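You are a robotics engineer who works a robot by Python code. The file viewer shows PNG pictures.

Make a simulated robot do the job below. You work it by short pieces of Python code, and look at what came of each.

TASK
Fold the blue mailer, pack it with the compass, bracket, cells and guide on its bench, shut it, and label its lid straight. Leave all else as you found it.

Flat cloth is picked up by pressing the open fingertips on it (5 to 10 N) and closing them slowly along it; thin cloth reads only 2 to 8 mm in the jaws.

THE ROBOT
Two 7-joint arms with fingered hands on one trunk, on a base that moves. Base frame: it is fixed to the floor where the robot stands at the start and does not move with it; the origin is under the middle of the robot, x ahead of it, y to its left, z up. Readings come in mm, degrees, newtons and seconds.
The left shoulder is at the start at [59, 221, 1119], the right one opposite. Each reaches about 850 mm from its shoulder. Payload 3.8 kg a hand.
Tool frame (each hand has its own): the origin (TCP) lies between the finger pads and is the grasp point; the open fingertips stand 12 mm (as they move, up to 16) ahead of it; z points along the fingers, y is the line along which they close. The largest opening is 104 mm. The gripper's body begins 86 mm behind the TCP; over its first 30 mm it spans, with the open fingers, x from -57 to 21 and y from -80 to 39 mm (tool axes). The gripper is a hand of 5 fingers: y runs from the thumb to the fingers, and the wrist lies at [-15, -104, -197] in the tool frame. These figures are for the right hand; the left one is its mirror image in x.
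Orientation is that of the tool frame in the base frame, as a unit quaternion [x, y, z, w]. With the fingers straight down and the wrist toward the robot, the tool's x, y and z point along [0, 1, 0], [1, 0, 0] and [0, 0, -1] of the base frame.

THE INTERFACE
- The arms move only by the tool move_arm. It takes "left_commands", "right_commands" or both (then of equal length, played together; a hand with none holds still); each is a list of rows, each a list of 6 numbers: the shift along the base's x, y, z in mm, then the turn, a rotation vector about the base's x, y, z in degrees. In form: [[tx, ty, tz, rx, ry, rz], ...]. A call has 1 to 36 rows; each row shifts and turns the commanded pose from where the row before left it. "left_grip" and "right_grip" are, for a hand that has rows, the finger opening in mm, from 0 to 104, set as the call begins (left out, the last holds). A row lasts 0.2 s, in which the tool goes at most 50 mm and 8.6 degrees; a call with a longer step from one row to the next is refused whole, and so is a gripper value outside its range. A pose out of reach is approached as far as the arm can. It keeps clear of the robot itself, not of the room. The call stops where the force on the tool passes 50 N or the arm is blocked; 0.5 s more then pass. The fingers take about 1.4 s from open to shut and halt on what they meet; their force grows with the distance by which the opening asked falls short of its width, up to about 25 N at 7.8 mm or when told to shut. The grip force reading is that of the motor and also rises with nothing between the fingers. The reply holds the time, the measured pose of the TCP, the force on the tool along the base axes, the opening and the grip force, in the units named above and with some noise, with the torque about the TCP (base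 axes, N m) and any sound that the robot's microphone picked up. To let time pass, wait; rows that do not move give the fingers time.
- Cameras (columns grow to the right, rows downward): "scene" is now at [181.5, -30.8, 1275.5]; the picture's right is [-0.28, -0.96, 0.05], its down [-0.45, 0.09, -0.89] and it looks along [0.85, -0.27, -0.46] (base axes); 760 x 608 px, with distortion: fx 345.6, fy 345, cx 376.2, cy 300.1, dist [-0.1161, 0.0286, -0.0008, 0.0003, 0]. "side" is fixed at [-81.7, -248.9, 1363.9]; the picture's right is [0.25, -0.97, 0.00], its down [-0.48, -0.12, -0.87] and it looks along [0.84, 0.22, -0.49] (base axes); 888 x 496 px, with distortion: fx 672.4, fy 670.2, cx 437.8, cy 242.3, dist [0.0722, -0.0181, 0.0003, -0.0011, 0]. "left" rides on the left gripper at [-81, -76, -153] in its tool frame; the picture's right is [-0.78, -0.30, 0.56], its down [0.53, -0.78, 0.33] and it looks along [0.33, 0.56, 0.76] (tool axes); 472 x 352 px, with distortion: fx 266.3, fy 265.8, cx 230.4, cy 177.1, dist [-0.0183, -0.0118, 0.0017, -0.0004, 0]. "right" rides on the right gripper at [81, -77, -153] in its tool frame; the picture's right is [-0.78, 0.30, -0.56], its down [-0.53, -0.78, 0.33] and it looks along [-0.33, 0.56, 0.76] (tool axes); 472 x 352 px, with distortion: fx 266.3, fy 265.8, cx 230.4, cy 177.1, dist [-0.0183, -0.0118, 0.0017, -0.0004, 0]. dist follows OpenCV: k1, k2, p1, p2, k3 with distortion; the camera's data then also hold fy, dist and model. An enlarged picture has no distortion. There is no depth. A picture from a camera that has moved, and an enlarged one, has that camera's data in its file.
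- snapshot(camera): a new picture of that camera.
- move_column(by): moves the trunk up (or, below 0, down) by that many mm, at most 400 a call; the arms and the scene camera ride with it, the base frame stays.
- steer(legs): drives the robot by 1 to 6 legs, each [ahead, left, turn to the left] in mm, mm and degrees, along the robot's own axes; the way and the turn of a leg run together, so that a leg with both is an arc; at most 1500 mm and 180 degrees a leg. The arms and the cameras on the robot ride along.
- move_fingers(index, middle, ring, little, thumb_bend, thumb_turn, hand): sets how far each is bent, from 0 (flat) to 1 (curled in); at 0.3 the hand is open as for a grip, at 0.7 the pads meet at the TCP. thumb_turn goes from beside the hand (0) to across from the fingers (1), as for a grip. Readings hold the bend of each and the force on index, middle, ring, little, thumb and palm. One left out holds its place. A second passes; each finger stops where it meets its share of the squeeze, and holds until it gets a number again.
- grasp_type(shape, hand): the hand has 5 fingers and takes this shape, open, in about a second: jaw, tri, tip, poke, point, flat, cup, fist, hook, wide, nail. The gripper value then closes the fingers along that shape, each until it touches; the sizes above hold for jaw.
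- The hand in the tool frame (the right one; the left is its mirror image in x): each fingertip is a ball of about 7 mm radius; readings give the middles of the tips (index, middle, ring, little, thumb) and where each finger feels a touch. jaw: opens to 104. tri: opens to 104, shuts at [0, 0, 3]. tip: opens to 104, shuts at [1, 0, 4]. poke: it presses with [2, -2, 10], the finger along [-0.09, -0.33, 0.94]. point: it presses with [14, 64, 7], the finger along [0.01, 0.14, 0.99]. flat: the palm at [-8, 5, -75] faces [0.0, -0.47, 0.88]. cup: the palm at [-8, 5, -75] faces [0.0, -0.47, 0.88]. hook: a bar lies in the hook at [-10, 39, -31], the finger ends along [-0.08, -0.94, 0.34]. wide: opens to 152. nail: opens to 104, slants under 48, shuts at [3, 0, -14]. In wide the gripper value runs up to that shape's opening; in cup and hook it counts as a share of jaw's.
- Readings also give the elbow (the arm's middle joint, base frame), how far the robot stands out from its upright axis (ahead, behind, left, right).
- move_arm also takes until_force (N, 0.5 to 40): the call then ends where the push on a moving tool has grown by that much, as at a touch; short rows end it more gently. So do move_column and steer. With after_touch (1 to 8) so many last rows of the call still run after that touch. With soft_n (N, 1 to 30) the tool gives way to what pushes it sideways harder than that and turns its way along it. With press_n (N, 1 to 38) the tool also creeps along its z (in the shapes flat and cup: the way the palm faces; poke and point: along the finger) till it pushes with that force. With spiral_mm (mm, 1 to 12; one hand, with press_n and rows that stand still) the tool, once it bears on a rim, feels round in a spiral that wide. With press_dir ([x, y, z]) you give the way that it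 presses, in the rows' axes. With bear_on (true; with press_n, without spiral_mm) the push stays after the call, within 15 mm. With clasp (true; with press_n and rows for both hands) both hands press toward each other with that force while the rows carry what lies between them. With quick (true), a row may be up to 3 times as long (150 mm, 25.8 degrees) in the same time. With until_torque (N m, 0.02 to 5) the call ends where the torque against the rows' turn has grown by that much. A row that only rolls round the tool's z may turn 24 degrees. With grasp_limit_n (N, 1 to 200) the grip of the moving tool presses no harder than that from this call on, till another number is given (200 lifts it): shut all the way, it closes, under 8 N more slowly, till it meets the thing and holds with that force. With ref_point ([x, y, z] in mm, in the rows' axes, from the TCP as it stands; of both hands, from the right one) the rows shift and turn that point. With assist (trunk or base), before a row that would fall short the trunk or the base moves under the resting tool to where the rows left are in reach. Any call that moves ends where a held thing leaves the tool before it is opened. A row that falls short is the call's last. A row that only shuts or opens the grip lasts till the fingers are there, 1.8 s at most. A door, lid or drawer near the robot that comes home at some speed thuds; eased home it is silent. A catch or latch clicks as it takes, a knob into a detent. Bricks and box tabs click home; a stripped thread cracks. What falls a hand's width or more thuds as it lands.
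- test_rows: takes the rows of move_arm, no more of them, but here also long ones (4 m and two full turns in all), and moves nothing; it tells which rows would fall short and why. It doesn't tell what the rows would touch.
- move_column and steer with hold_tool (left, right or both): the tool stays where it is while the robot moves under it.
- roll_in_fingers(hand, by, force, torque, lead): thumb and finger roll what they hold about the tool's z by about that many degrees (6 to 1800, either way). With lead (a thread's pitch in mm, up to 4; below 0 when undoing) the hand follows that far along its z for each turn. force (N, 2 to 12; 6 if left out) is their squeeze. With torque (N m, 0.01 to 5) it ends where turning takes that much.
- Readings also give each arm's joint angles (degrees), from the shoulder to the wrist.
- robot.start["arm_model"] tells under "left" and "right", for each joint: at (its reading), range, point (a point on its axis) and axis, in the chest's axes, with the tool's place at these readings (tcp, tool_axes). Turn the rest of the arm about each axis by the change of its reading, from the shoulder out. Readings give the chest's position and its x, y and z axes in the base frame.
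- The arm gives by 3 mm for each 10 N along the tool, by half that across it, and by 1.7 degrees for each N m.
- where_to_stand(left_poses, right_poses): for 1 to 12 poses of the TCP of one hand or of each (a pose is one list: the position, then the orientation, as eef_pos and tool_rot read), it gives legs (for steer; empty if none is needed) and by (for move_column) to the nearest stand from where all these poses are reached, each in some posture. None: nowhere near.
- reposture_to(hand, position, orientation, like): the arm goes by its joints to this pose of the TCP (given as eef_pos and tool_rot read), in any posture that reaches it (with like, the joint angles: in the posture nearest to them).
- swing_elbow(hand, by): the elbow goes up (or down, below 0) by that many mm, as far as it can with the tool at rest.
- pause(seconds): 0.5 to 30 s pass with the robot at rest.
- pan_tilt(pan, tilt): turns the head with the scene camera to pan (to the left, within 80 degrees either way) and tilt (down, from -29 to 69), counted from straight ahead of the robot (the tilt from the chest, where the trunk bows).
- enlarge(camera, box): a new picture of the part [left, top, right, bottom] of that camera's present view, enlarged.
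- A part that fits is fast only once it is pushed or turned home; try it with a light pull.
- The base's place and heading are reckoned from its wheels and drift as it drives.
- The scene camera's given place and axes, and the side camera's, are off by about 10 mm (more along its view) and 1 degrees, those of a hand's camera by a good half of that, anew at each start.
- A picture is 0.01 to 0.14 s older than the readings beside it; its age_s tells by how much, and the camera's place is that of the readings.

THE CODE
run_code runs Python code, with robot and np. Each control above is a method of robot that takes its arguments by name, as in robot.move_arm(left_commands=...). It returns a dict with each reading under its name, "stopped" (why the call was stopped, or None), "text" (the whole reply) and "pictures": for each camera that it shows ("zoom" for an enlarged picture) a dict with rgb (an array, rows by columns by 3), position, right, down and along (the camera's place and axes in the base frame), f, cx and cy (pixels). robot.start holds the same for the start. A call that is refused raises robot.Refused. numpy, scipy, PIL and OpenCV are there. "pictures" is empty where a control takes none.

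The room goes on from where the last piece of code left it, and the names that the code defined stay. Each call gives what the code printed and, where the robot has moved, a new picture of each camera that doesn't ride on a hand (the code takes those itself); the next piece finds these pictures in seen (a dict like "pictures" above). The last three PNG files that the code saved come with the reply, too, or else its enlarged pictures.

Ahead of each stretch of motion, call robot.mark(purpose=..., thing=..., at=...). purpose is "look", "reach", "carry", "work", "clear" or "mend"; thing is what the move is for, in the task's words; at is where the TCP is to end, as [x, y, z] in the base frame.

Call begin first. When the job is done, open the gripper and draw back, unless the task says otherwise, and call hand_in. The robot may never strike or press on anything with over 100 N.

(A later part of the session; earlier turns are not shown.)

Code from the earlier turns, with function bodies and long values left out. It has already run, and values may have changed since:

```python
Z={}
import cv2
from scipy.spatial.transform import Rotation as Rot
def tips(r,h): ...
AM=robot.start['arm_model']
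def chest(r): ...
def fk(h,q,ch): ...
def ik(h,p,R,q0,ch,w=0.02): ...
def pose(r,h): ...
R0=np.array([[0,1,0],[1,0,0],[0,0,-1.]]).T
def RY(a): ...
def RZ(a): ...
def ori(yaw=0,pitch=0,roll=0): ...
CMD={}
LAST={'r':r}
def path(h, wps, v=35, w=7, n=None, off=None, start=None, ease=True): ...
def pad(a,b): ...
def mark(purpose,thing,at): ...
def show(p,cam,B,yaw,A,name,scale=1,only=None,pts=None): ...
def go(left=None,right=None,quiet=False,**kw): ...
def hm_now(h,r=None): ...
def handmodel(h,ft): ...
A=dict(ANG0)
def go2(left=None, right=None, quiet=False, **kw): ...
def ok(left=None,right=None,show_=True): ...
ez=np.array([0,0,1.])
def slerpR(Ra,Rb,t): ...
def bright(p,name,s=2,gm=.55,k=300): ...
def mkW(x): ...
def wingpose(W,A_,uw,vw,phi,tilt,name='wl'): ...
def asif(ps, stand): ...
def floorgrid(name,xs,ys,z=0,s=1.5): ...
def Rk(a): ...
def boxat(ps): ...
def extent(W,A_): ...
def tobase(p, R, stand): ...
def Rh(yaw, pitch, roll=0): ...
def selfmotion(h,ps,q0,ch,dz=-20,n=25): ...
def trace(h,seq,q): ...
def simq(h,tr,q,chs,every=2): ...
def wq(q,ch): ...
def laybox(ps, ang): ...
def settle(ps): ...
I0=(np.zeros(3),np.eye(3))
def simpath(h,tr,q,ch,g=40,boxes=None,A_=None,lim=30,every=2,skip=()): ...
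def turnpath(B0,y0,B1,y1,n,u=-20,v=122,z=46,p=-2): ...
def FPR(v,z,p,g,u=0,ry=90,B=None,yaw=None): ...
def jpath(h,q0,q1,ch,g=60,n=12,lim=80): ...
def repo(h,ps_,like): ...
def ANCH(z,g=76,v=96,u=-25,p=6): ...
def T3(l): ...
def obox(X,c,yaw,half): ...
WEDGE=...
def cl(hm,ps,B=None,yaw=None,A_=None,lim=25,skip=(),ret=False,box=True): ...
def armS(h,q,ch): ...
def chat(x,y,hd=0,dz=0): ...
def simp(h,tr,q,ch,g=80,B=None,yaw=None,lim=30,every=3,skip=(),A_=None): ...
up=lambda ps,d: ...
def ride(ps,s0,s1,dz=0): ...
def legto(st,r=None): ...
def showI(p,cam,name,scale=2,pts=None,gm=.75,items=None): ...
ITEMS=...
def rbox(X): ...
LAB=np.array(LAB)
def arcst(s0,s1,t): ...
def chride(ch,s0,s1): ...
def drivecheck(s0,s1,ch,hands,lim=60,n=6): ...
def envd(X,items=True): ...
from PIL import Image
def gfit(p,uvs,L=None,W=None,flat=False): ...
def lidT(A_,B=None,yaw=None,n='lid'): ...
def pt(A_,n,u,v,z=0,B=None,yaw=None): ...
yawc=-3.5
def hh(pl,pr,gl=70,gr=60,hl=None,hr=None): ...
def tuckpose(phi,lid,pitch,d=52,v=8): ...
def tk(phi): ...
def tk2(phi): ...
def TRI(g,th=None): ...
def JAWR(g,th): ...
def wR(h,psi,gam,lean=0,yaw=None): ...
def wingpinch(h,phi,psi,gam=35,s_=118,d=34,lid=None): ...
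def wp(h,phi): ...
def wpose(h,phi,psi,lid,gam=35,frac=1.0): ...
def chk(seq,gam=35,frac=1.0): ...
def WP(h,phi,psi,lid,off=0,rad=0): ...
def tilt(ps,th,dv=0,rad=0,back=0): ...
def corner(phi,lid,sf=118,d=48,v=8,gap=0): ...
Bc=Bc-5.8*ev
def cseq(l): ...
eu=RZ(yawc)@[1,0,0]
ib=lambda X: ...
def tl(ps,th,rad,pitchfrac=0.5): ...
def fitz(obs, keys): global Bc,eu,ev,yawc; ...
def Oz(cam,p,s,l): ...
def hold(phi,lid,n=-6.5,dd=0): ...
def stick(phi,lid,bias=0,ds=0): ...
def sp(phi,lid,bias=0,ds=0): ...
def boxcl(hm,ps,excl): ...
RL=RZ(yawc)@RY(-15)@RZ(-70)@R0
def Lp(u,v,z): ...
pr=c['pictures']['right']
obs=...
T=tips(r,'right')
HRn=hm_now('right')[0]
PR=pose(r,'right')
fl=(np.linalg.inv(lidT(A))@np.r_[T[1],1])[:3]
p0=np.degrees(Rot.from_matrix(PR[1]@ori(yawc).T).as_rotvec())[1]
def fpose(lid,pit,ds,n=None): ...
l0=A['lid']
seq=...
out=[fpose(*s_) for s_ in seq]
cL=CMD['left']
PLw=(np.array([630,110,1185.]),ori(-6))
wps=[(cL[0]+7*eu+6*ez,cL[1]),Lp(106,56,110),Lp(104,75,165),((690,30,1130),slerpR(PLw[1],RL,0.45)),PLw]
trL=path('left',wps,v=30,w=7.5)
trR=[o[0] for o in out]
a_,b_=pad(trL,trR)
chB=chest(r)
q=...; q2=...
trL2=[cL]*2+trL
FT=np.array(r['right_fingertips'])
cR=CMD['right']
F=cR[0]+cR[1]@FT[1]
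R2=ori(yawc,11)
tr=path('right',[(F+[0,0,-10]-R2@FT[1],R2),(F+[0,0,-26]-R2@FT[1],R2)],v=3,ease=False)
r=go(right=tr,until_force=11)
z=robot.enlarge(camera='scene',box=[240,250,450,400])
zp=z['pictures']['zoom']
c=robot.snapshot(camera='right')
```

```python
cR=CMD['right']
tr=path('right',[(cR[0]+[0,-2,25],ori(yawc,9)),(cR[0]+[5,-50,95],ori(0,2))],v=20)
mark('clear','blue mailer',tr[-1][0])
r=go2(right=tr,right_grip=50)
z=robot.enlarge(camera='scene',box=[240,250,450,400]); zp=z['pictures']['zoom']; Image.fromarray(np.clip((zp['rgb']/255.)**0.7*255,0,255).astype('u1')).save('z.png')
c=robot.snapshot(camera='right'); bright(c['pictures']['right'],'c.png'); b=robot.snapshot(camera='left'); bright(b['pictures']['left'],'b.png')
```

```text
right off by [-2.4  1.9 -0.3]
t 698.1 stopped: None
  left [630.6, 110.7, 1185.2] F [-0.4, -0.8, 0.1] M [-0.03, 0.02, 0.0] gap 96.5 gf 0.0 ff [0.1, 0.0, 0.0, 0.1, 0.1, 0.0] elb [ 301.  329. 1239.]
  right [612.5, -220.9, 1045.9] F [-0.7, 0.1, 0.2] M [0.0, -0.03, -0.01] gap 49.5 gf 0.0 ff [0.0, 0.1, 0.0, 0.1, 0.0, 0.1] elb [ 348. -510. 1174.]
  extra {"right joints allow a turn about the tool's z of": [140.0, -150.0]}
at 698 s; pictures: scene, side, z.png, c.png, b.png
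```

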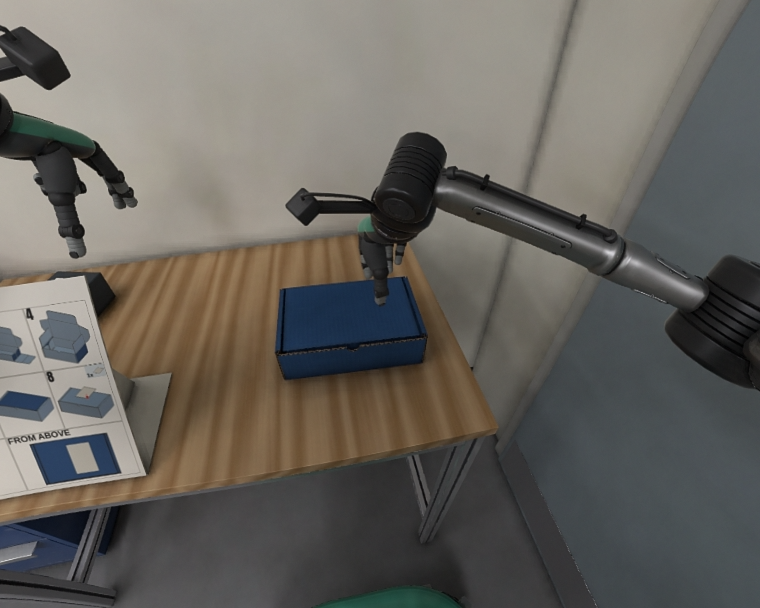

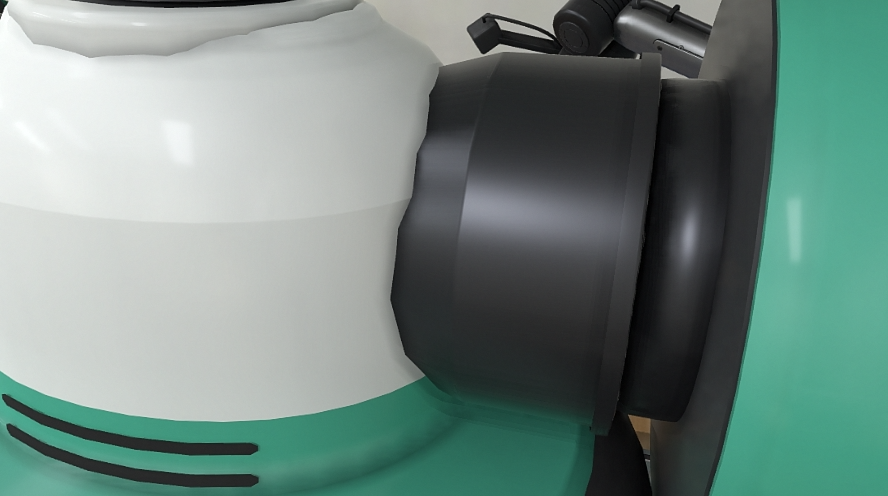

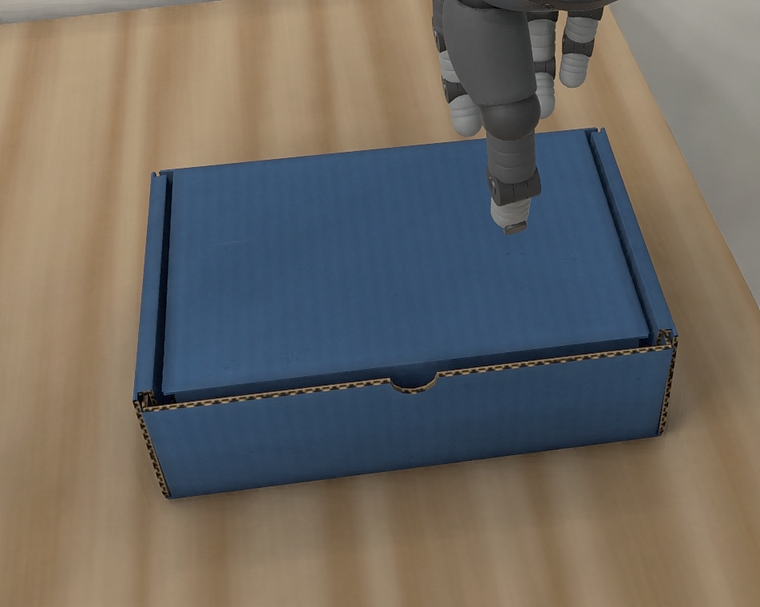

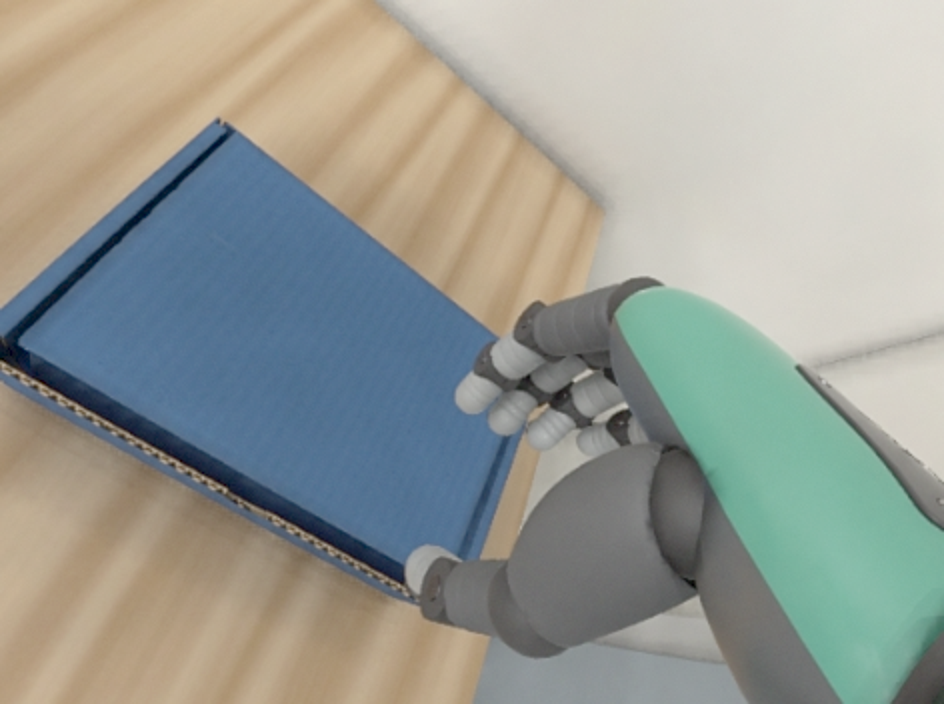

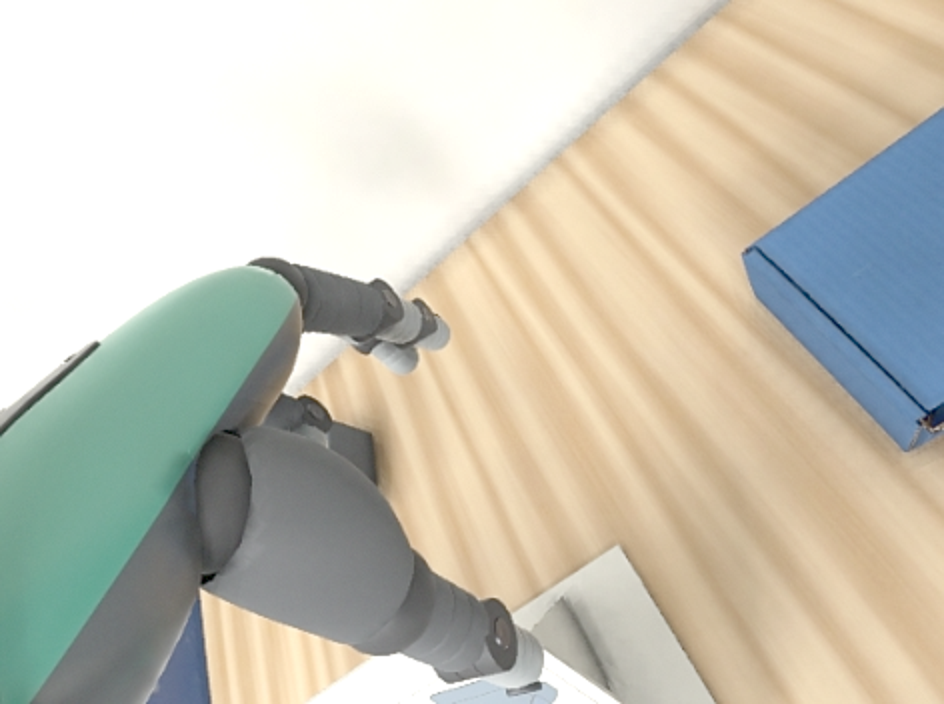

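```python
pr=c['pictures']['right']; pl=b['pictures']['left']; A.update(lid=90,back=90,tuck=88,wl=88,wr=88)
obs=Oz('scene',zp,1,[(163,391,'lid',309.5,114.5,-3),(649,337,'lid',309.5,-114.5,-3),(174,171,'lid',156,114.5,-3),(585,131,'lid',156,-114.5,-3),(143,408,'front',-156,122.5,-1.5),(671,346,'front',-156,-122.5,-1.5),(169,497,'base',-80,125.5,-3),(661,434,'base',-80,-125.5,-3)])
obs+=Oz('right',pr,2,[(20,349,'lid',309.5,114.5,-3),(235,130,'lid',156,114.5,-3)])
obs+=Oz('left',pl,2,[(756,247,'lid',156,114.5,-3),(906,451,'base',-80,127,-3)])
fitz(obs,['front','back','lid'])
print([ib(pt(A,'lid',u,v,-3)) for u,v in[(156,114.5),(309.5,114.5),(309.5,-114.5)]])
print(list(Z.keys()))
def im_(k):
    p=Z[k]; return p['rgb'] if isinstance(p,dict) else p
Image.fromarray(im_('sheet_all')).save('a.png'); Image.fromarray(im_('sheet_above')).save('b.png'); Image.fromarray(im_('S1_label2')).save('c.png')
```

```text
fit [ 676.9 -182.1  863.3] -2.1 {'front': np.float64(84.4), 'back': np.float64(91.8), 'lid': np.float64(90.0)} res [ 0.6  1.6  0.2 -0.6  0.1  1.1 -1.1  0.4  0.5  0.5  0.3 -0.6  0.2  0.9 -0.8  0.4 -0.5 -2.4 -0.5  1.5  0.6 -2.3 -0.8 -0.6]
[array([ 76.6, 114.5,  77. ]), array([-76.9, 114.5,  72.2]), array([ -76.9, -114.5,   72.2])]
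['scene0_box', 'side_box', 'left0', 'right0', 'sideL', 'sideR', 'sc1_hand', 'sc1_box', 'leftF', 'sc2_hand', 'sc2_th', 'r_th', 'items3', 'items_r', 'sheet_above', 'sheet_all', 'side_items', 'side_free', 'hi_items', 'close_scene', 'close_items', 'S1a_scene', 'S1a_r', 'S1a_l', 'S1_items', 'S1_label', 'S1_r', 'S1_label2', 'S2_label', 'lab_left', 'lab_left2', 'lab_left2z', 'packed', 'lab_left3']
at 698 s; pictures: a.png, b.png, c.png
```

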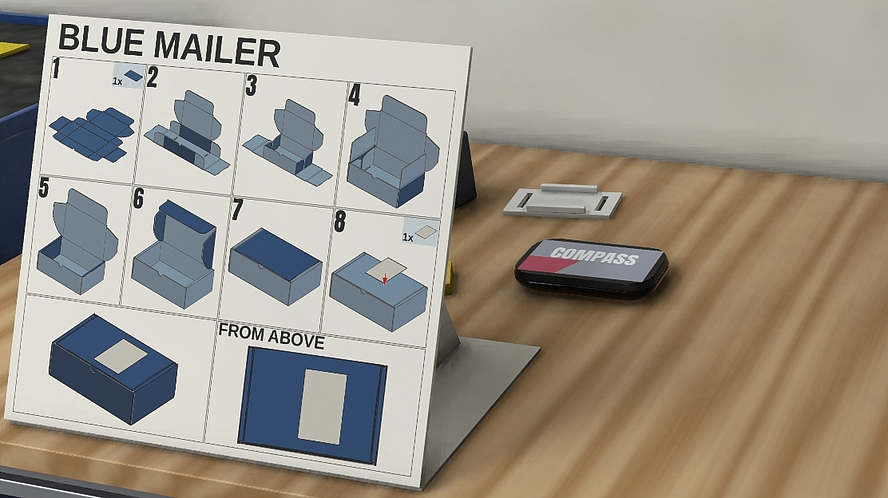

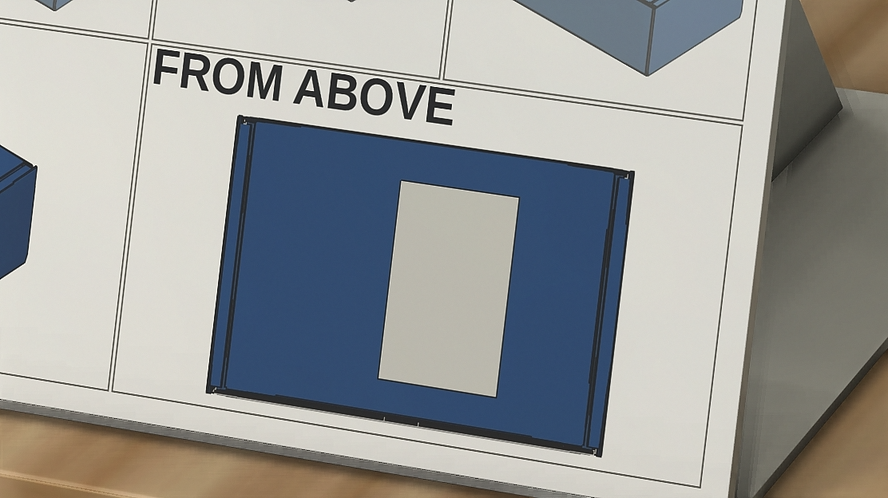

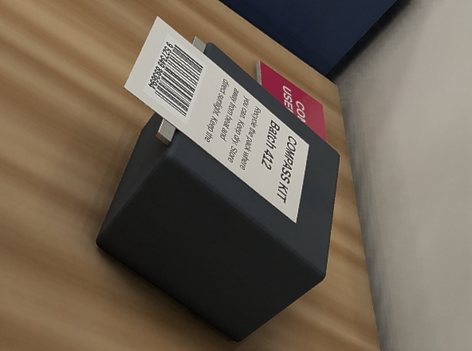

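```python
Hh=cv2.getPerspectiveTransform(np.float32([(238,116),(634,171),(602,457),(207,391)]),np.float32([(82,128.5),(82,-128.5),(-82,-128.5),(-82,128.5)]))
Lc=cv2.perspectiveTransform(np.float32([[(401,181),(519,197),(497,397),(379,378)]]),Hh)[0]; print(Lc,Lc.mean(0))
print(LAB)
def crop(p,box,s): 
    im=p['rgb'][box[1]:box[3],box[0]:box[2]]; im=cv2.resize(im,None,fx=s,fy=s,interpolation=cv2.INTER_CUBIC); return np.clip((im/255.)**0.6*260,0,255).astype('u1')
Image.fromarray(crop(Z['S1_label2'],(60,0,400,351),2.4)).save('a.png')
Image.fromarray(crop(Z['S2_label'],(0,0,Z['S2_label']['rgb'].shape[1],Z['S2_label']['rgb'].shape[0]),1.3)).save('b.png')
Image.fromarray(crop(Z['lab_left'],(110,0,330,120),4)).save('c.png')
```

```text
[[ 57.5  17.2]
 [ 58.  -58.9]
 [-57.9 -59.1]
 [-58.   17.1]] [ -0.1 -20.9]
[[798.8 479.1 934.7]
 [779.9 404.2 934.5]
 [891.9 376.6 934.4]
 [911.  452.  934.2]]
at 698 s; pictures: a.png, b.png, c.png
```

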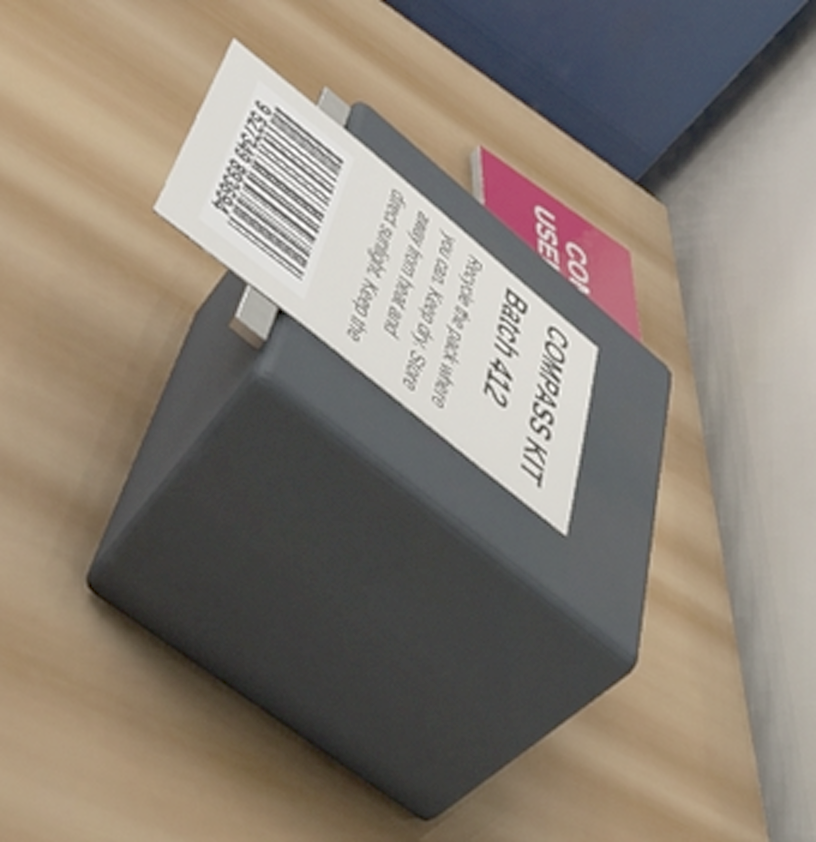

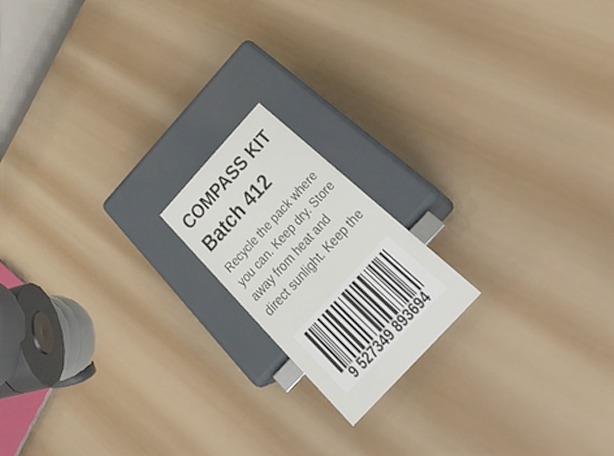

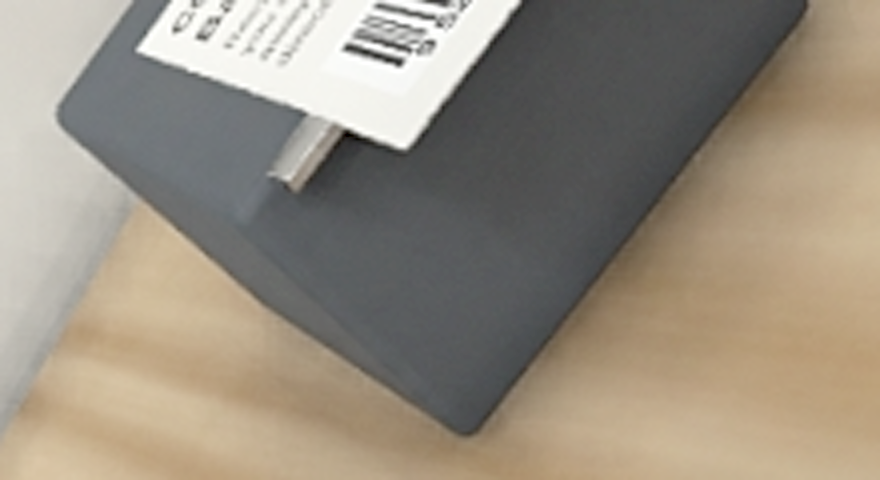

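```python
ITEMS.clear()
def TRIR(g): return handmodel('right',[[8.6,g/2+7,4],[-9,g/2+7,4],[-25,-7,-56],[-37.2,-8,-61],[0,-(g/2+7),2.5]])
print(WEDGE)
la=RZ(-14)@[1,0,0]; lb=RZ(-14)@[0,1,0]; FR=LAB[1]
def side(al,p,roll=0): return RZ(al)@RY(-(90-p))@R0@RZ(roll)   # fingers above, pointing to azimuth al, p degrees down
Rt=side(76,25); print(np.round(Rt,2))
def labpose(al,p,a_=13,b_=14):
    R=side(al,p); P=FR+a_*la+b_*lb; return (P-3*R[:,2],R)
for al in (56,66,76,86):
  for p in (20,25,30):
    ps=labpose(al,p); ch=chat(190,131,30,120)
    q,e,er=ik('right',*ps,[50,30,-30,60,-30,-60,60],ch)
    print(al,p,np.round(q),round(e),np.round(fk('right',q,ch)[2][3]),cl(TRIR(26),ps,lim=30,box=False,skip=('label',)),'|',cl(armS('right',q,ch),I0,lim=45,box=False))
```

```text
[array([[ 643.,  225.,  863.],
       [ 643.,  440.,  863.],
       [ 575.,  440., 1040.],
       [ 575.,  225., 1040.]]), array([[ 643.,  225.,  863.],
       [ 575.,  225., 1040.],
       [ 470.,  225.,  863.],
       [ 550.,  225.,  863.]])]
[[-1.   0.1  0.2]
 [ 0.2  0.4  0.9]
 [ 0.   0.9 -0.4]]
56 20 [ 55.  29. -88.  64. -95. -49. 162.] 0 [ 570.  -37. 1075.] wedge:cam-21 table:wrist3 disp:ringM12 | wedge:wrist3 table:wrist-6
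56 25 [ 54.  31. -84.  70. -92. -41. 156.] 0 [ 571.  -51. 1077.] wedge:cam-26 table:wrist22 disp:middleD13 | wedge:wrist9 table:wrist14
56 30 [ 52.  33. -78.  74. -88. -32. 150.] 0 [ 568.  -61. 1074.] wedge:cam-20 disp:middleD12 | wedge:wrist16 table:wrist34
66 20 [ 30.  11. -24.  58. -18.  36.  40.] 0 [482.  -7. 995.] wedge:cam-11 table:wrist3 disp:ringM9 | board:fore43 wedge:wrist38 table:wrist-6
66 25 [ 30.  15. -27.  63. -21.  28.  45.] 0 [488. -22. 997.] wedge:cam-6 table:wrist22 disp:ringM11 | wedge:wrist45 table:wrist14
66 30 [ 31.  18. -32.  68. -23.  21.  52.] 0 [ 499.  -36. 1003.] wedge:cam0 disp:middleD13 | table:wrist34
76 20 [ 38.  14. -31.  46. -19.  48.  48.] 0 [ 516.    1. 1021.] wedge:cam13 table:wrist3 disp:ringM7 | table:wrist-6
76 25 [ 38.  18. -34.  53. -20.  40.  52.] 0 [ 521.  -17. 1022.] wedge:cam18 table:wrist22 disp:thumb10 | table:wrist14
76 30 [ 39.  21. -39.  58. -22.  33.  58.] 0 [ 529.  -31. 1028.] wedge:cam24 disp:thumb10 | table:wrist34
86 20 [ 52.   8. -33.  19. -24.  67.  52.] 0 [ 546.   51. 1069.] table:wrist3 disp:thumb4 | board:fore30 table:wrist-5
86 25 [ 48.  14. -38.  34. -23.  57.  57.] 0 [ 545.   17. 1054.] table:wrist22 disp:thumb4 | table:wrist14
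86 30 [ 48.  19. -43.  42. -24.  50.  62.] 0 [ 550.   -2. 1054.] disp:thumb4 | table:wrist34
at 698 s; pictures: none, as the robot has not moved
```

```python
p=robot.snapshot(camera='scene')['pictures']['scene']; bright(p,'s.png',1.6,.8,270)
print(p['position'],p['along'])
print(list(Z.keys()))
print(LAST['r']['text'])
```

```text
[ 211.  -142.  1379.4] [ 0.7 -0.1 -0.7]
['scene0_box', 'side_box', 'left0', 'right0', 'sideL', 'sideR', 'sc1_hand', 'sc1_box', 'leftF', 'sc2_hand', 'sc2_th', 'r_th', 'items3', 'items_r', 'sheet_above', 'sheet_all', 'side_items', 'side_free', 'hi_items', 'close_scene', 'close_items', 'S1a_scene', 'S1a_r', 'S1a_l', 'S1_items', 'S1_label', 'S1_r', 'S1_label2', 'S2_label', 'lab_left', 'lab_left2', 'lab_left2z', 'packed', 'lab_left3']
clock: 698.1
left_eef_pos: [630.6, 110.7, 1185.2]
left_tool_rot: [0.745, 0.667, 0.001, 0.0]
left_ft_force: [-0.4, -0.8, 0.1]
left_moment: [-0.03, 0.02, 0.0]
left_finger_gap: 96.5
left_grasp_force: 0.0
left_shape: tri
left_bend: [0.32, 0.32, 0.95, 0.96, 0.33, 0.97]
left_finger forces: [0.1, 0.0, 0.0, 0.1, 0.1, 0.0]
left_fingertips: [[-9.2, 56.6, 3.1], [8.7, 57.0, 3.7], [25.0, -7.3, -55.1], [36.4, -8.1, -61.5], [-0.3, -58.0, 2.1]]
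left_joint angles: [84.4, 57.3, -57.5, 103.6, 68.9, -86.0, 34.9]
left_elbow: [301.1, 329.2, 1239.2]
right_eef_pos: [612.5, -220.9, 1045.9]
right_tool_rot: [0.706, 0.708, -0.017, -0.014]
right_ft_force: [-0.7, 0.1, 0.2]
right_moment: [0.0, -0.03, -0.01]
right_finger_gap: 49.5
right_grasp_force: 0.0
right_shape: jaw
right_bend: [0.51, 0.51, 0.51, 0.51, 0.51, 1.0]
right_finger forces: [0.0, 0.1, 0.0, 0.1, 0.0, 0.1]
right_fingertips: [[5.8, 32.4, 4.3], [-11.1, 31.6, 4.9], [-27.0, 32.8, 0.4], [-42.3, 35.0, -12.0], [-0.3, -33.4, 2.6]]
right_joint angles: [71.7, 38.8, -66.1, 107.9, 46.5, -87.9, 60.1]
right_elbow: [347.6, -510.2, 1174.4]
right joints allow a turn about the tool's z of: [140.0, -150.0]
trunk travel left (down, up): [-321.0, 135.0]
robot x, y, heading: [92.9, -124.4, -0.4]
stands out: [611.0, 355.0, 530.0, 456.0]
chest position: [79.3, -123.7, 1251.7]
chest axes: [[0.9988, -0.0062, -0.0491], [0.0062, 1.0, 0.0], [0.0491, -0.0003, 0.9988]]
head pan, tilt: [-10.1, 40.0]
at 698 s; pictures: s.png
```

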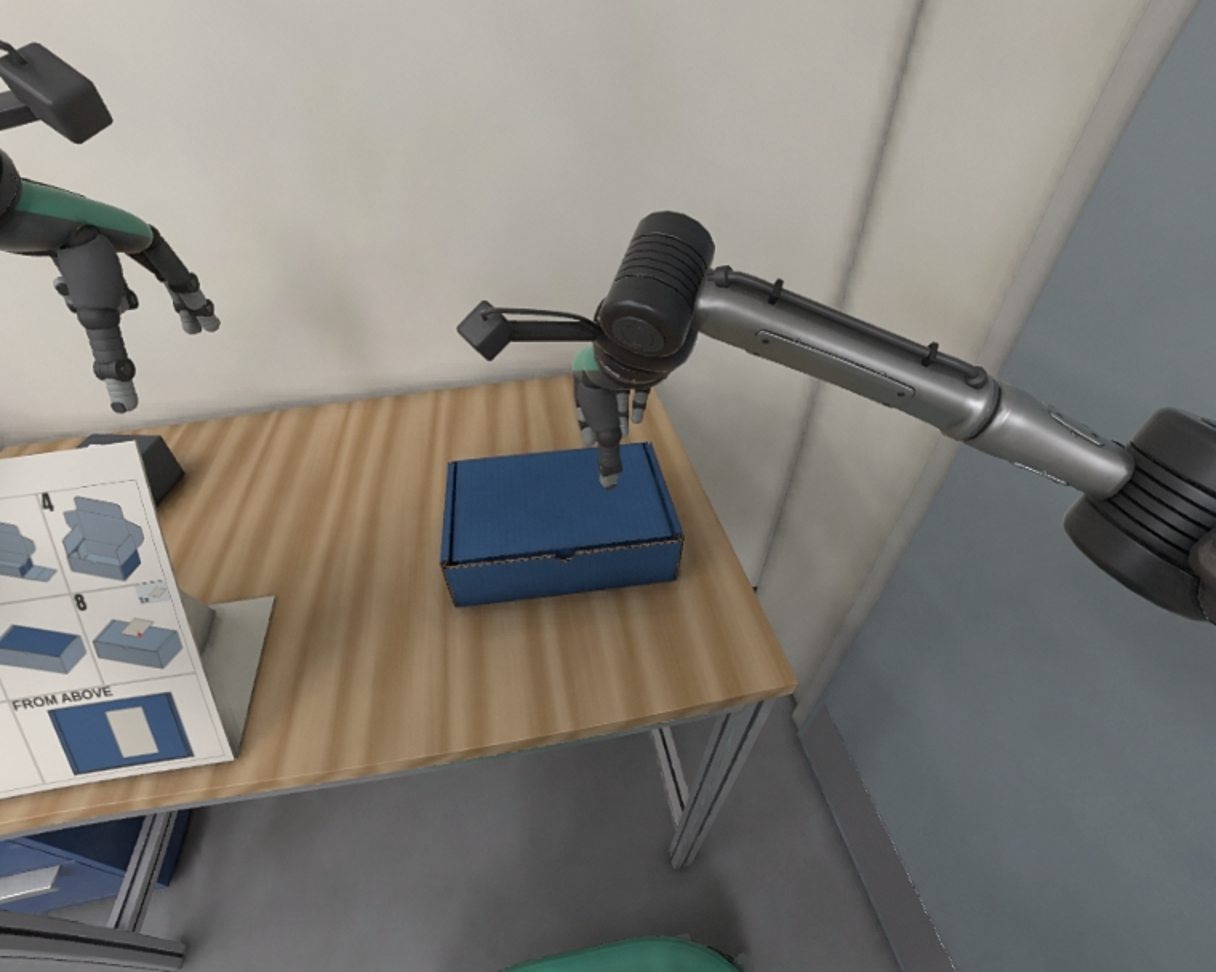

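```python
def sv(p,name,s=1.5,gm=.8,k=270): bright(p,name,s,gm,k)
for k in ['S1_label','S1_label2','S2_label','lab_left','lab_left2','lab_left2z','lab_left3','sheet_above','sheet_all']:
    p=Z[k]; print(k,p['rgb'].shape,np.round(p['position']),np.round(p['along'],2),p['f'])
sv(Z['lab_left2z'],'a.png',1.5); sv(Z['lab_left3'],'b.png',1.5); sv(Z['S2_label'],'c.png',1.3)
```

```text
S1_label (351, 472, 3) [ 671.  114. 1259.] [ 0.6  0.1 -0.8] 798.8
S1_label2 (351, 472, 3) [ 678.   89. 1123.] [ 0.5  0.4 -0.8] 671.9
S2_label (351, 472, 3) [ 762.  393. 1325.] [ 0.7 -0.  -0.8] 576.0
lab_left (352, 472, 3) [ 657.  559. 1026.] [ 0.6 -0.1 -0.8] 266.3
lab_left2 (352, 472, 3) [ 530.  526. 1331.] [ 0.6  0.2 -0.8] 266.3
lab_left2z (351, 472, 3) [ 530.  526. 1331.] [ 0.6  0.2 -0.8] 831.1
lab_left3 (352, 472, 3) [ 670.  -94. 1239.] [ 0.4  0.3 -0.8] 266.3
sheet_above (498, 888, 3) [ -82. -249. 1364.] [ 0.8  0.2 -0.5] 3369.4
sheet_all (498, 888, 3) [ -82. -249. 1364.] [ 0.8  0.2 -0.5] 1182.3
at 698 s; pictures: a.png, b.png, c.png
```

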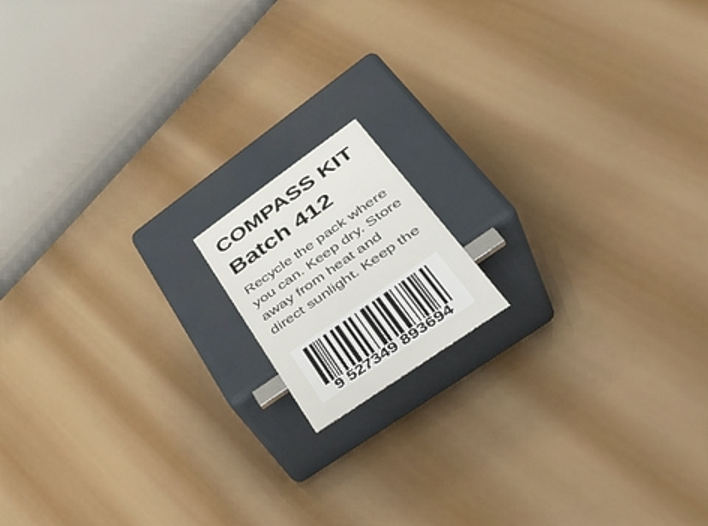

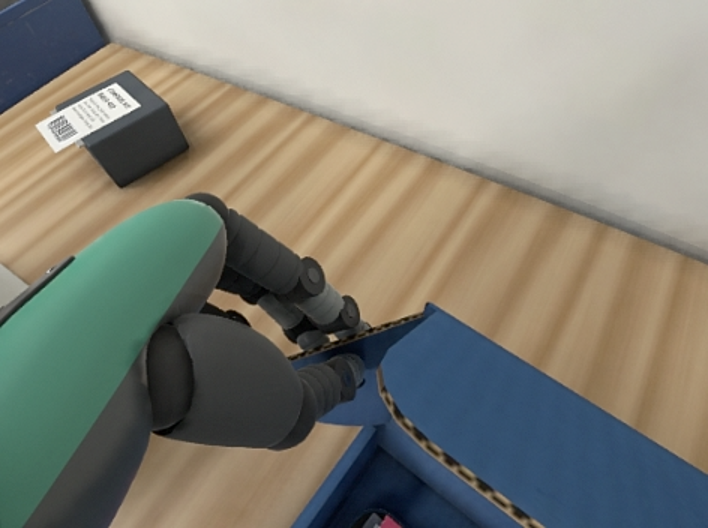

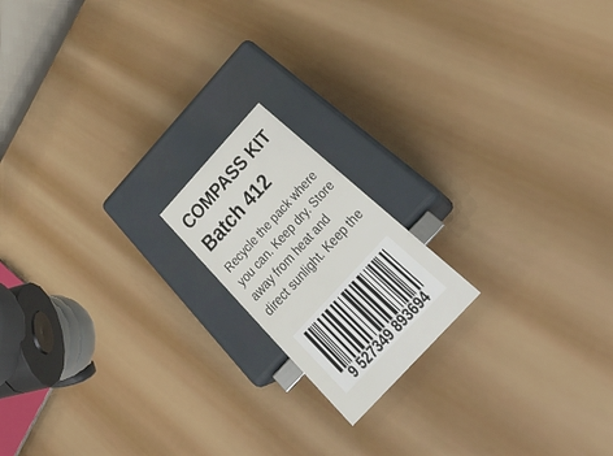

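```python
z=robot.enlarge(camera='scene',box=[20,350,160,490])['pictures']['zoom']; bright(z,'a.png',1.5,.9,260)
sv(Z['sheet_all'],'b.png',1.4); sv(Z['lab_left'],'c.png',2)
```

```text
at 698 s; pictures: a.png, b.png, c.png
```

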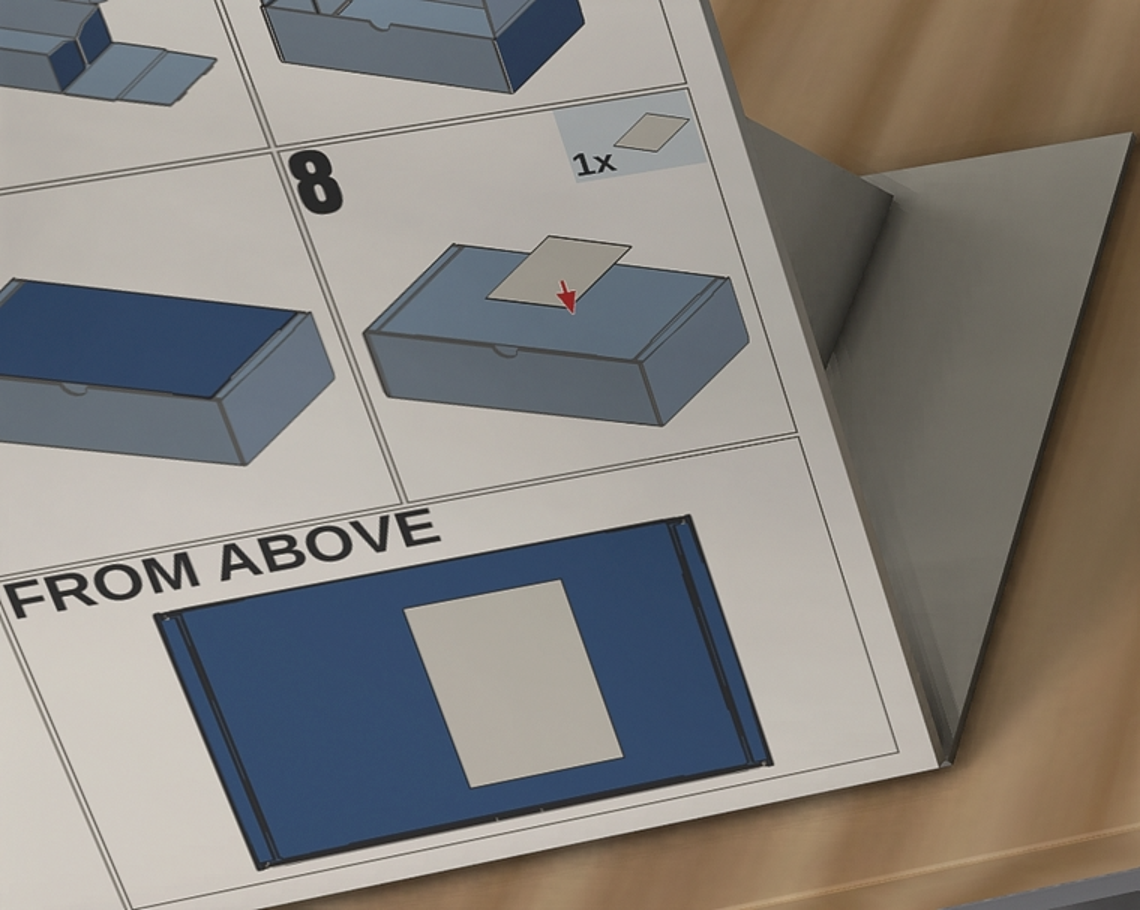

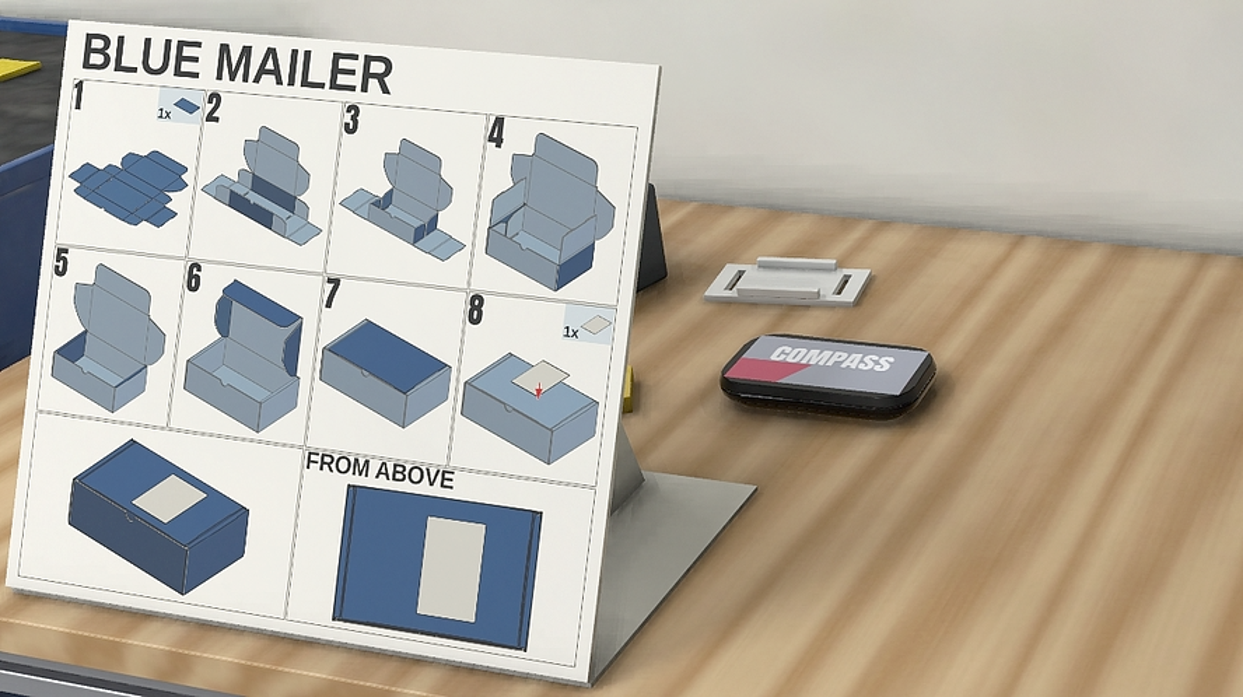

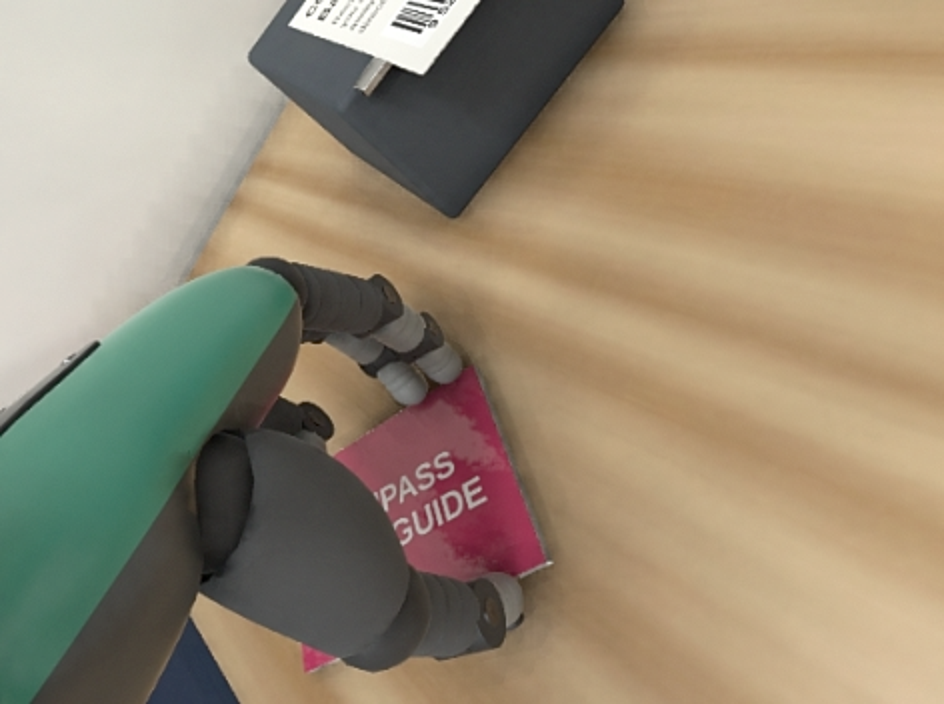

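```python
print(la,lb,FR,LAB)
print(AM['left']['range'])
g=0
S,N=TRI(2)
for n in ['indexP','indexM','indexD','thumb','thumbD']: print(n,np.round(S[N==n]).tolist())
FC=(LAB[0]+LAB[1])/2 if len(LAB[0])==3 else np.r_[(LAB[0]+LAB[1])/2,934.5]
print(FC)
def lp(al,p,a_=11,b_=0,flip=0):
    R=side(al,p,180*flip); P=FC+a_*la+b_*lb; return (P-3*R[:,2],R)
for flip,ps_ in((0,(22,28,34)),(1,(0,10,20,30))):
  for p in ps_:
    for al in(-20,-30,-40,-50,-60):
        print(flip,p,al,cl(TRI(26),lp(al,p,11,10,flip),lim=40,skip=('label',),box=False))
```

```text
[ 1.  -0.2  0. ] [0.2 1.  0. ] [779.9 404.2 934.5] [[798.8 479.1 934.7]
 [779.9 404.2 934.5]
 [891.9 376.6 934.4]
 [911.  452.  934.2]]
[[-66.0, 170.0], [-23.0, 147.0], [-147.0, 147.0], [2.0, 144.0], [-164.0, 164.0], [-115.0, 115.0], [-172.0, 172.0]]
indexP [[-4.0, 31.0, -77.0, 10.0], [-4.0, 30.0, -69.0, 10.0], [-5.0, 29.0, -60.0, 10.0], [-5.0, 28.0, -52.0, 10.0], [-6.0, 27.0, -44.0, 10.0], [-6.0, 26.0, -35.0, 10.0]]
indexM [[-6.0, 26.0, -35.0, 10.0], [-7.0, 24.0, -28.0, 9.0], [-7.0, 21.0, -20.0, 9.0], [-8.0, 18.0, -13.0, 8.0]]
indexD [[-8.0, 18.0, -13.0, 8.0], [-8.0, 15.0, -7.0, 8.0], [-8.0, 11.0, -2.0, 8.0], [-9.0, 8.0, 4.0, 7.0]]
thumb [[-3.0, -22.0, -90.0, 15.0], [-3.0, -25.0, -79.0, 14.0], [-2.0, -28.0, -67.0, 14.0], [-2.0, -32.0, -56.0, 14.0], [-1.0, -35.0, -45.0, 13.0], [-1.0, -35.0, -45.0, 11.0], [-1.0, -32.0, -34.0, 11.0], [-1.0, -29.0, -24.0, 10.0], [-0.0, -26.0, -13.0, 10.0]]
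thumbD [[-0.0, -26.0, -13.0, 10.0], [-0.0, -20.0, -8.0, 9.0], [0.0, -14.0, -3.0, 8.0], [0.0, -8.0, 3.0, 8.0]]
[789.3 441.6 934.6]
0 22 -20 wedge:cam-2 table:wrist11 disp:middleD16
0 22 -30 wedge:cam10 table:wrist11 disp:middleD15
0 22 -40 wedge:cam39 table:wrist11 disp:middleD14
0 22 -50 table:wrist11 disp:middleD14 cart:wrist24
0 22 -60 table:wrist11 disp:middleD14 cart:wrist7
0 28 -20 board:wrist30 wedge:cam-9 table:wrist34 disp:middleD14
0 28 -30 wedge:cam6 table:wrist34 disp:middleD13
0 28 -40 wedge:cam38 table:wrist34 disp:middleD13
0 28 -50 table:wrist34 disp:middleD13 cart:wrist23
0 28 -60 table:wrist34 disp:middleD13 cart:wrist6
0 34 -20 board:wrist19 wedge:cam-17 disp:middleD12
0 34 -30 board:cam36 wedge:cam1 disp:middleD11
0 34 -40 wedge:cam36 disp:middleD11
0 34 -50 disp:middleD11 cart:wrist24
0 34 -60 disp:middleD11 cart:wrist7
1 0 -20 board:wrist-15 wedge:wrist6 table:middleP20 disp:indexD12
1 0 -30 board:wrist-3 table:middleP20 disp:indexD11
1 0 -40 board:wrist26 table:middleP20 disp:indexD9
1 0 -50 table:middleP20 disp:indexD8
1 0 -60 table:middleP20 disp:indexD7
1 10 -20 board:wrist-16 wedge:wrist24 table:middleP28 disp:indexD16
1 10 -30 board:wrist-8 table:middleP28 disp:indexD14
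1 10 -40 board:wrist14 table:middleP28 disp:indexD12
1 10 -50 table:middleP28 disp:indexD11
1 10 -60 table:middleP28 disp:indexD10
1 20 -20 board:wrist-10 table:middleP36 disp:thumbD17
1 20 -30 board:wrist-5 table:middleP36 disp:indexD17
1 20 -40 board:wrist8 table:middleP36 disp:indexD16
1 20 -50 board:wrist30 table:middleP36 disp:indexD14
1 20 -60 table:middleP36 disp:indexD12
1 30 -20 board:wrist13 disp:thumbD14
1 30 -30 board:wrist16 disp:thumbD15
1 30 -40 board:wrist23 disp:thumbD15
1 30 -50 board:wrist36 disp:thumbD16
1 30 -60 disp:indexD14
at 698 s; pictures: none, as the robot has not moved
```

```python
rng=np.random.default_rng(0)
def sols(h,ps,ch,n=10,q0s=()):
    lo,hi=np.array(AM[h]['range']).T; out=[]
    for k in range(n+len(q0s)):
        q0=q0s[k] if k<len(q0s) else np.r_[rng.uniform([-20,0,-90,20],[100,70,60,120]),rng.uniform([-120,-80,-120],[120,80,120])]
        q,ep,er=ik(h,ps[0],ps[1],q0,ch,0.005)
        if ep<1 and er<.5: out.append(q)
    return out
def mg(h,q): lo,hi=np.array(AM[h]['range']).T; return np.minimum(q-lo,hi-q).min()
import time; t0=time.time()
for ps_,nm in((lp(-42,27,11,10,0),'down'),(lp(-50,5,11,10,1),'up')):
  for st in((150,380,-10),(150,380,0),(120,450,-15),(180,340,10),(90,520,-25)):
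    for dz in(120,0):
        ch=chat(*st,dz); S_=sols('left',ps_,ch,5)
        sc=[(min(cl(armS('left',q,ch),I0,ret=True,box=False),60)+min(mg('left',q),30),q) for q in S_]
        if sc:
            s,q=max(sc,key=lambda a:a[0]); J=fk('left',q,ch)[2]
            print(nm,st,dz,np.round(q),'elb',np.round(J[3]),'reach',round(np.linalg.norm(J[5]-J[1])),cl(armS('left',q,ch),I0,lim=70,box=False))
        else: print(nm,st,dz,None)
print(time.time()-t0)
```

```text
down (150, 380, -10) 120 [ 16.  15.  -2.  76. -54.  35.  72.] elb [320. 652. 973.] reach 526 table:wrist22 cart:fore34
down (150, 380, -10) 0 [ 19.  28.  -5. 101. 106. -22. -72.] elb [337. 707. 866.] reach 441 table:fore-10 cart:fore-5
down (150, 380, 0) 120 [ 26.  -1.   3.  64. -75.  46.  75.] elb [319. 598. 983.] reach 556 board:fore68 table:wrist22 cart:wrist49
down (150, 380, 0) 0 [ 28.   5.  -3.  92.  88. -39. -71.] elb [326. 626. 851.] reach 475 table:fore-19 cart:wrist49
down (120, 450, -15) 120 [ 19.  11.  -2.  72. -55.  31.  68.] elb [326. 681. 975.] reach 537 table:wrist22 cart:fore15
down (120, 450, -15) 0 [  29.  -16.   25.   98. -114.   53.  105.] elb [329. 553. 858.] reach 453 board:fore37 table:fore-14 cart:wrist49
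down (180, 340, 10) 120 [ 53.  28. -76.  60.  31.  37.  28.] elb [ 362.  709. 1070.] reach 566 table:wrist22 cart:fore7
down (180, 340, 10) 0 [ 34.  17. -23.  89. -71.  29. 103.] elb [326. 668. 873.] reach 485 table:fore-5 cart:fore24
down (90, 520, -25) 120 [ 41.  45. -61.  71.  70.  33. -10.] elb [ 425.  814. 1070.] reach 540 table:wrist22 cart:fore-29
down (90, 520, -25) 0 [  34.  -20.   35.   97. -119.   52.  101.] elb [324. 562. 873.] reach 457 board:fore45 table:fore-5 cart:wrist49
up (150, 380, -10) 120 [  52.   53.  -64.   89. -103.   34.  -15.] elb [ 411.  779. 1120.] reach 485 board:wrist64 cart:fore63
up (150, 380, -10) 0 [  68.   63.  -62.  104. -101.   45.   -3.] elb [ 427.  808. 1048.] reach 427 board:wrist64 cart:elbow-7
up (150, 380, 0) 120 [  56.   36.  -64.   78. -102.   39.  -23.] elb [ 389.  753. 1099.] reach 521 board:wrist64 cart:elbow54
up (150, 380, 0) 0 [ 105.   47. -106.   95.  -82.   29.   -7.] elb [ 427.  797. 1128.] reach 465 board:wrist64 cart:fore65
up (120, 450, -15) 120 [  60.   50.  -73.   84. -108.   30.   -3.] elb [ 436.  805. 1133.] reach 501 board:wrist64 cart:fore66
up (120, 450, -15) 0 [  86.   60.  -83.  100. -104.   39.    8.] elb [ 456.  836. 1081.] reach 444 board:wrist64 cart:elbow24
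up (180, 340, 10) 120 [ 72.  33. -88.  75. -81.  31. -32.] elb [ 390.  737. 1146.] reach 529 board:wrist64
up (180, 340, 10) 0 [ 130.   24. -144.   92.    4.   14.  -72.] elb [ 425.  713. 1237.] reach 474 board:wrist64
up (90, 520, -25) 120 [  57.   51.  -68.   82. -116.   31.    7.] elb [ 456.  826. 1129.] reach 507 board:wrist64 cart:fore62
up (90, 520, -25) 0 [  99.   63.  -99.   98.   74.  -34. -161.] elb [ 485.  852. 1112.] reach 451 board:wrist64 cart:fore53
60.80775046348572
at 698 s; pictures: none, as the robot has not moved
```

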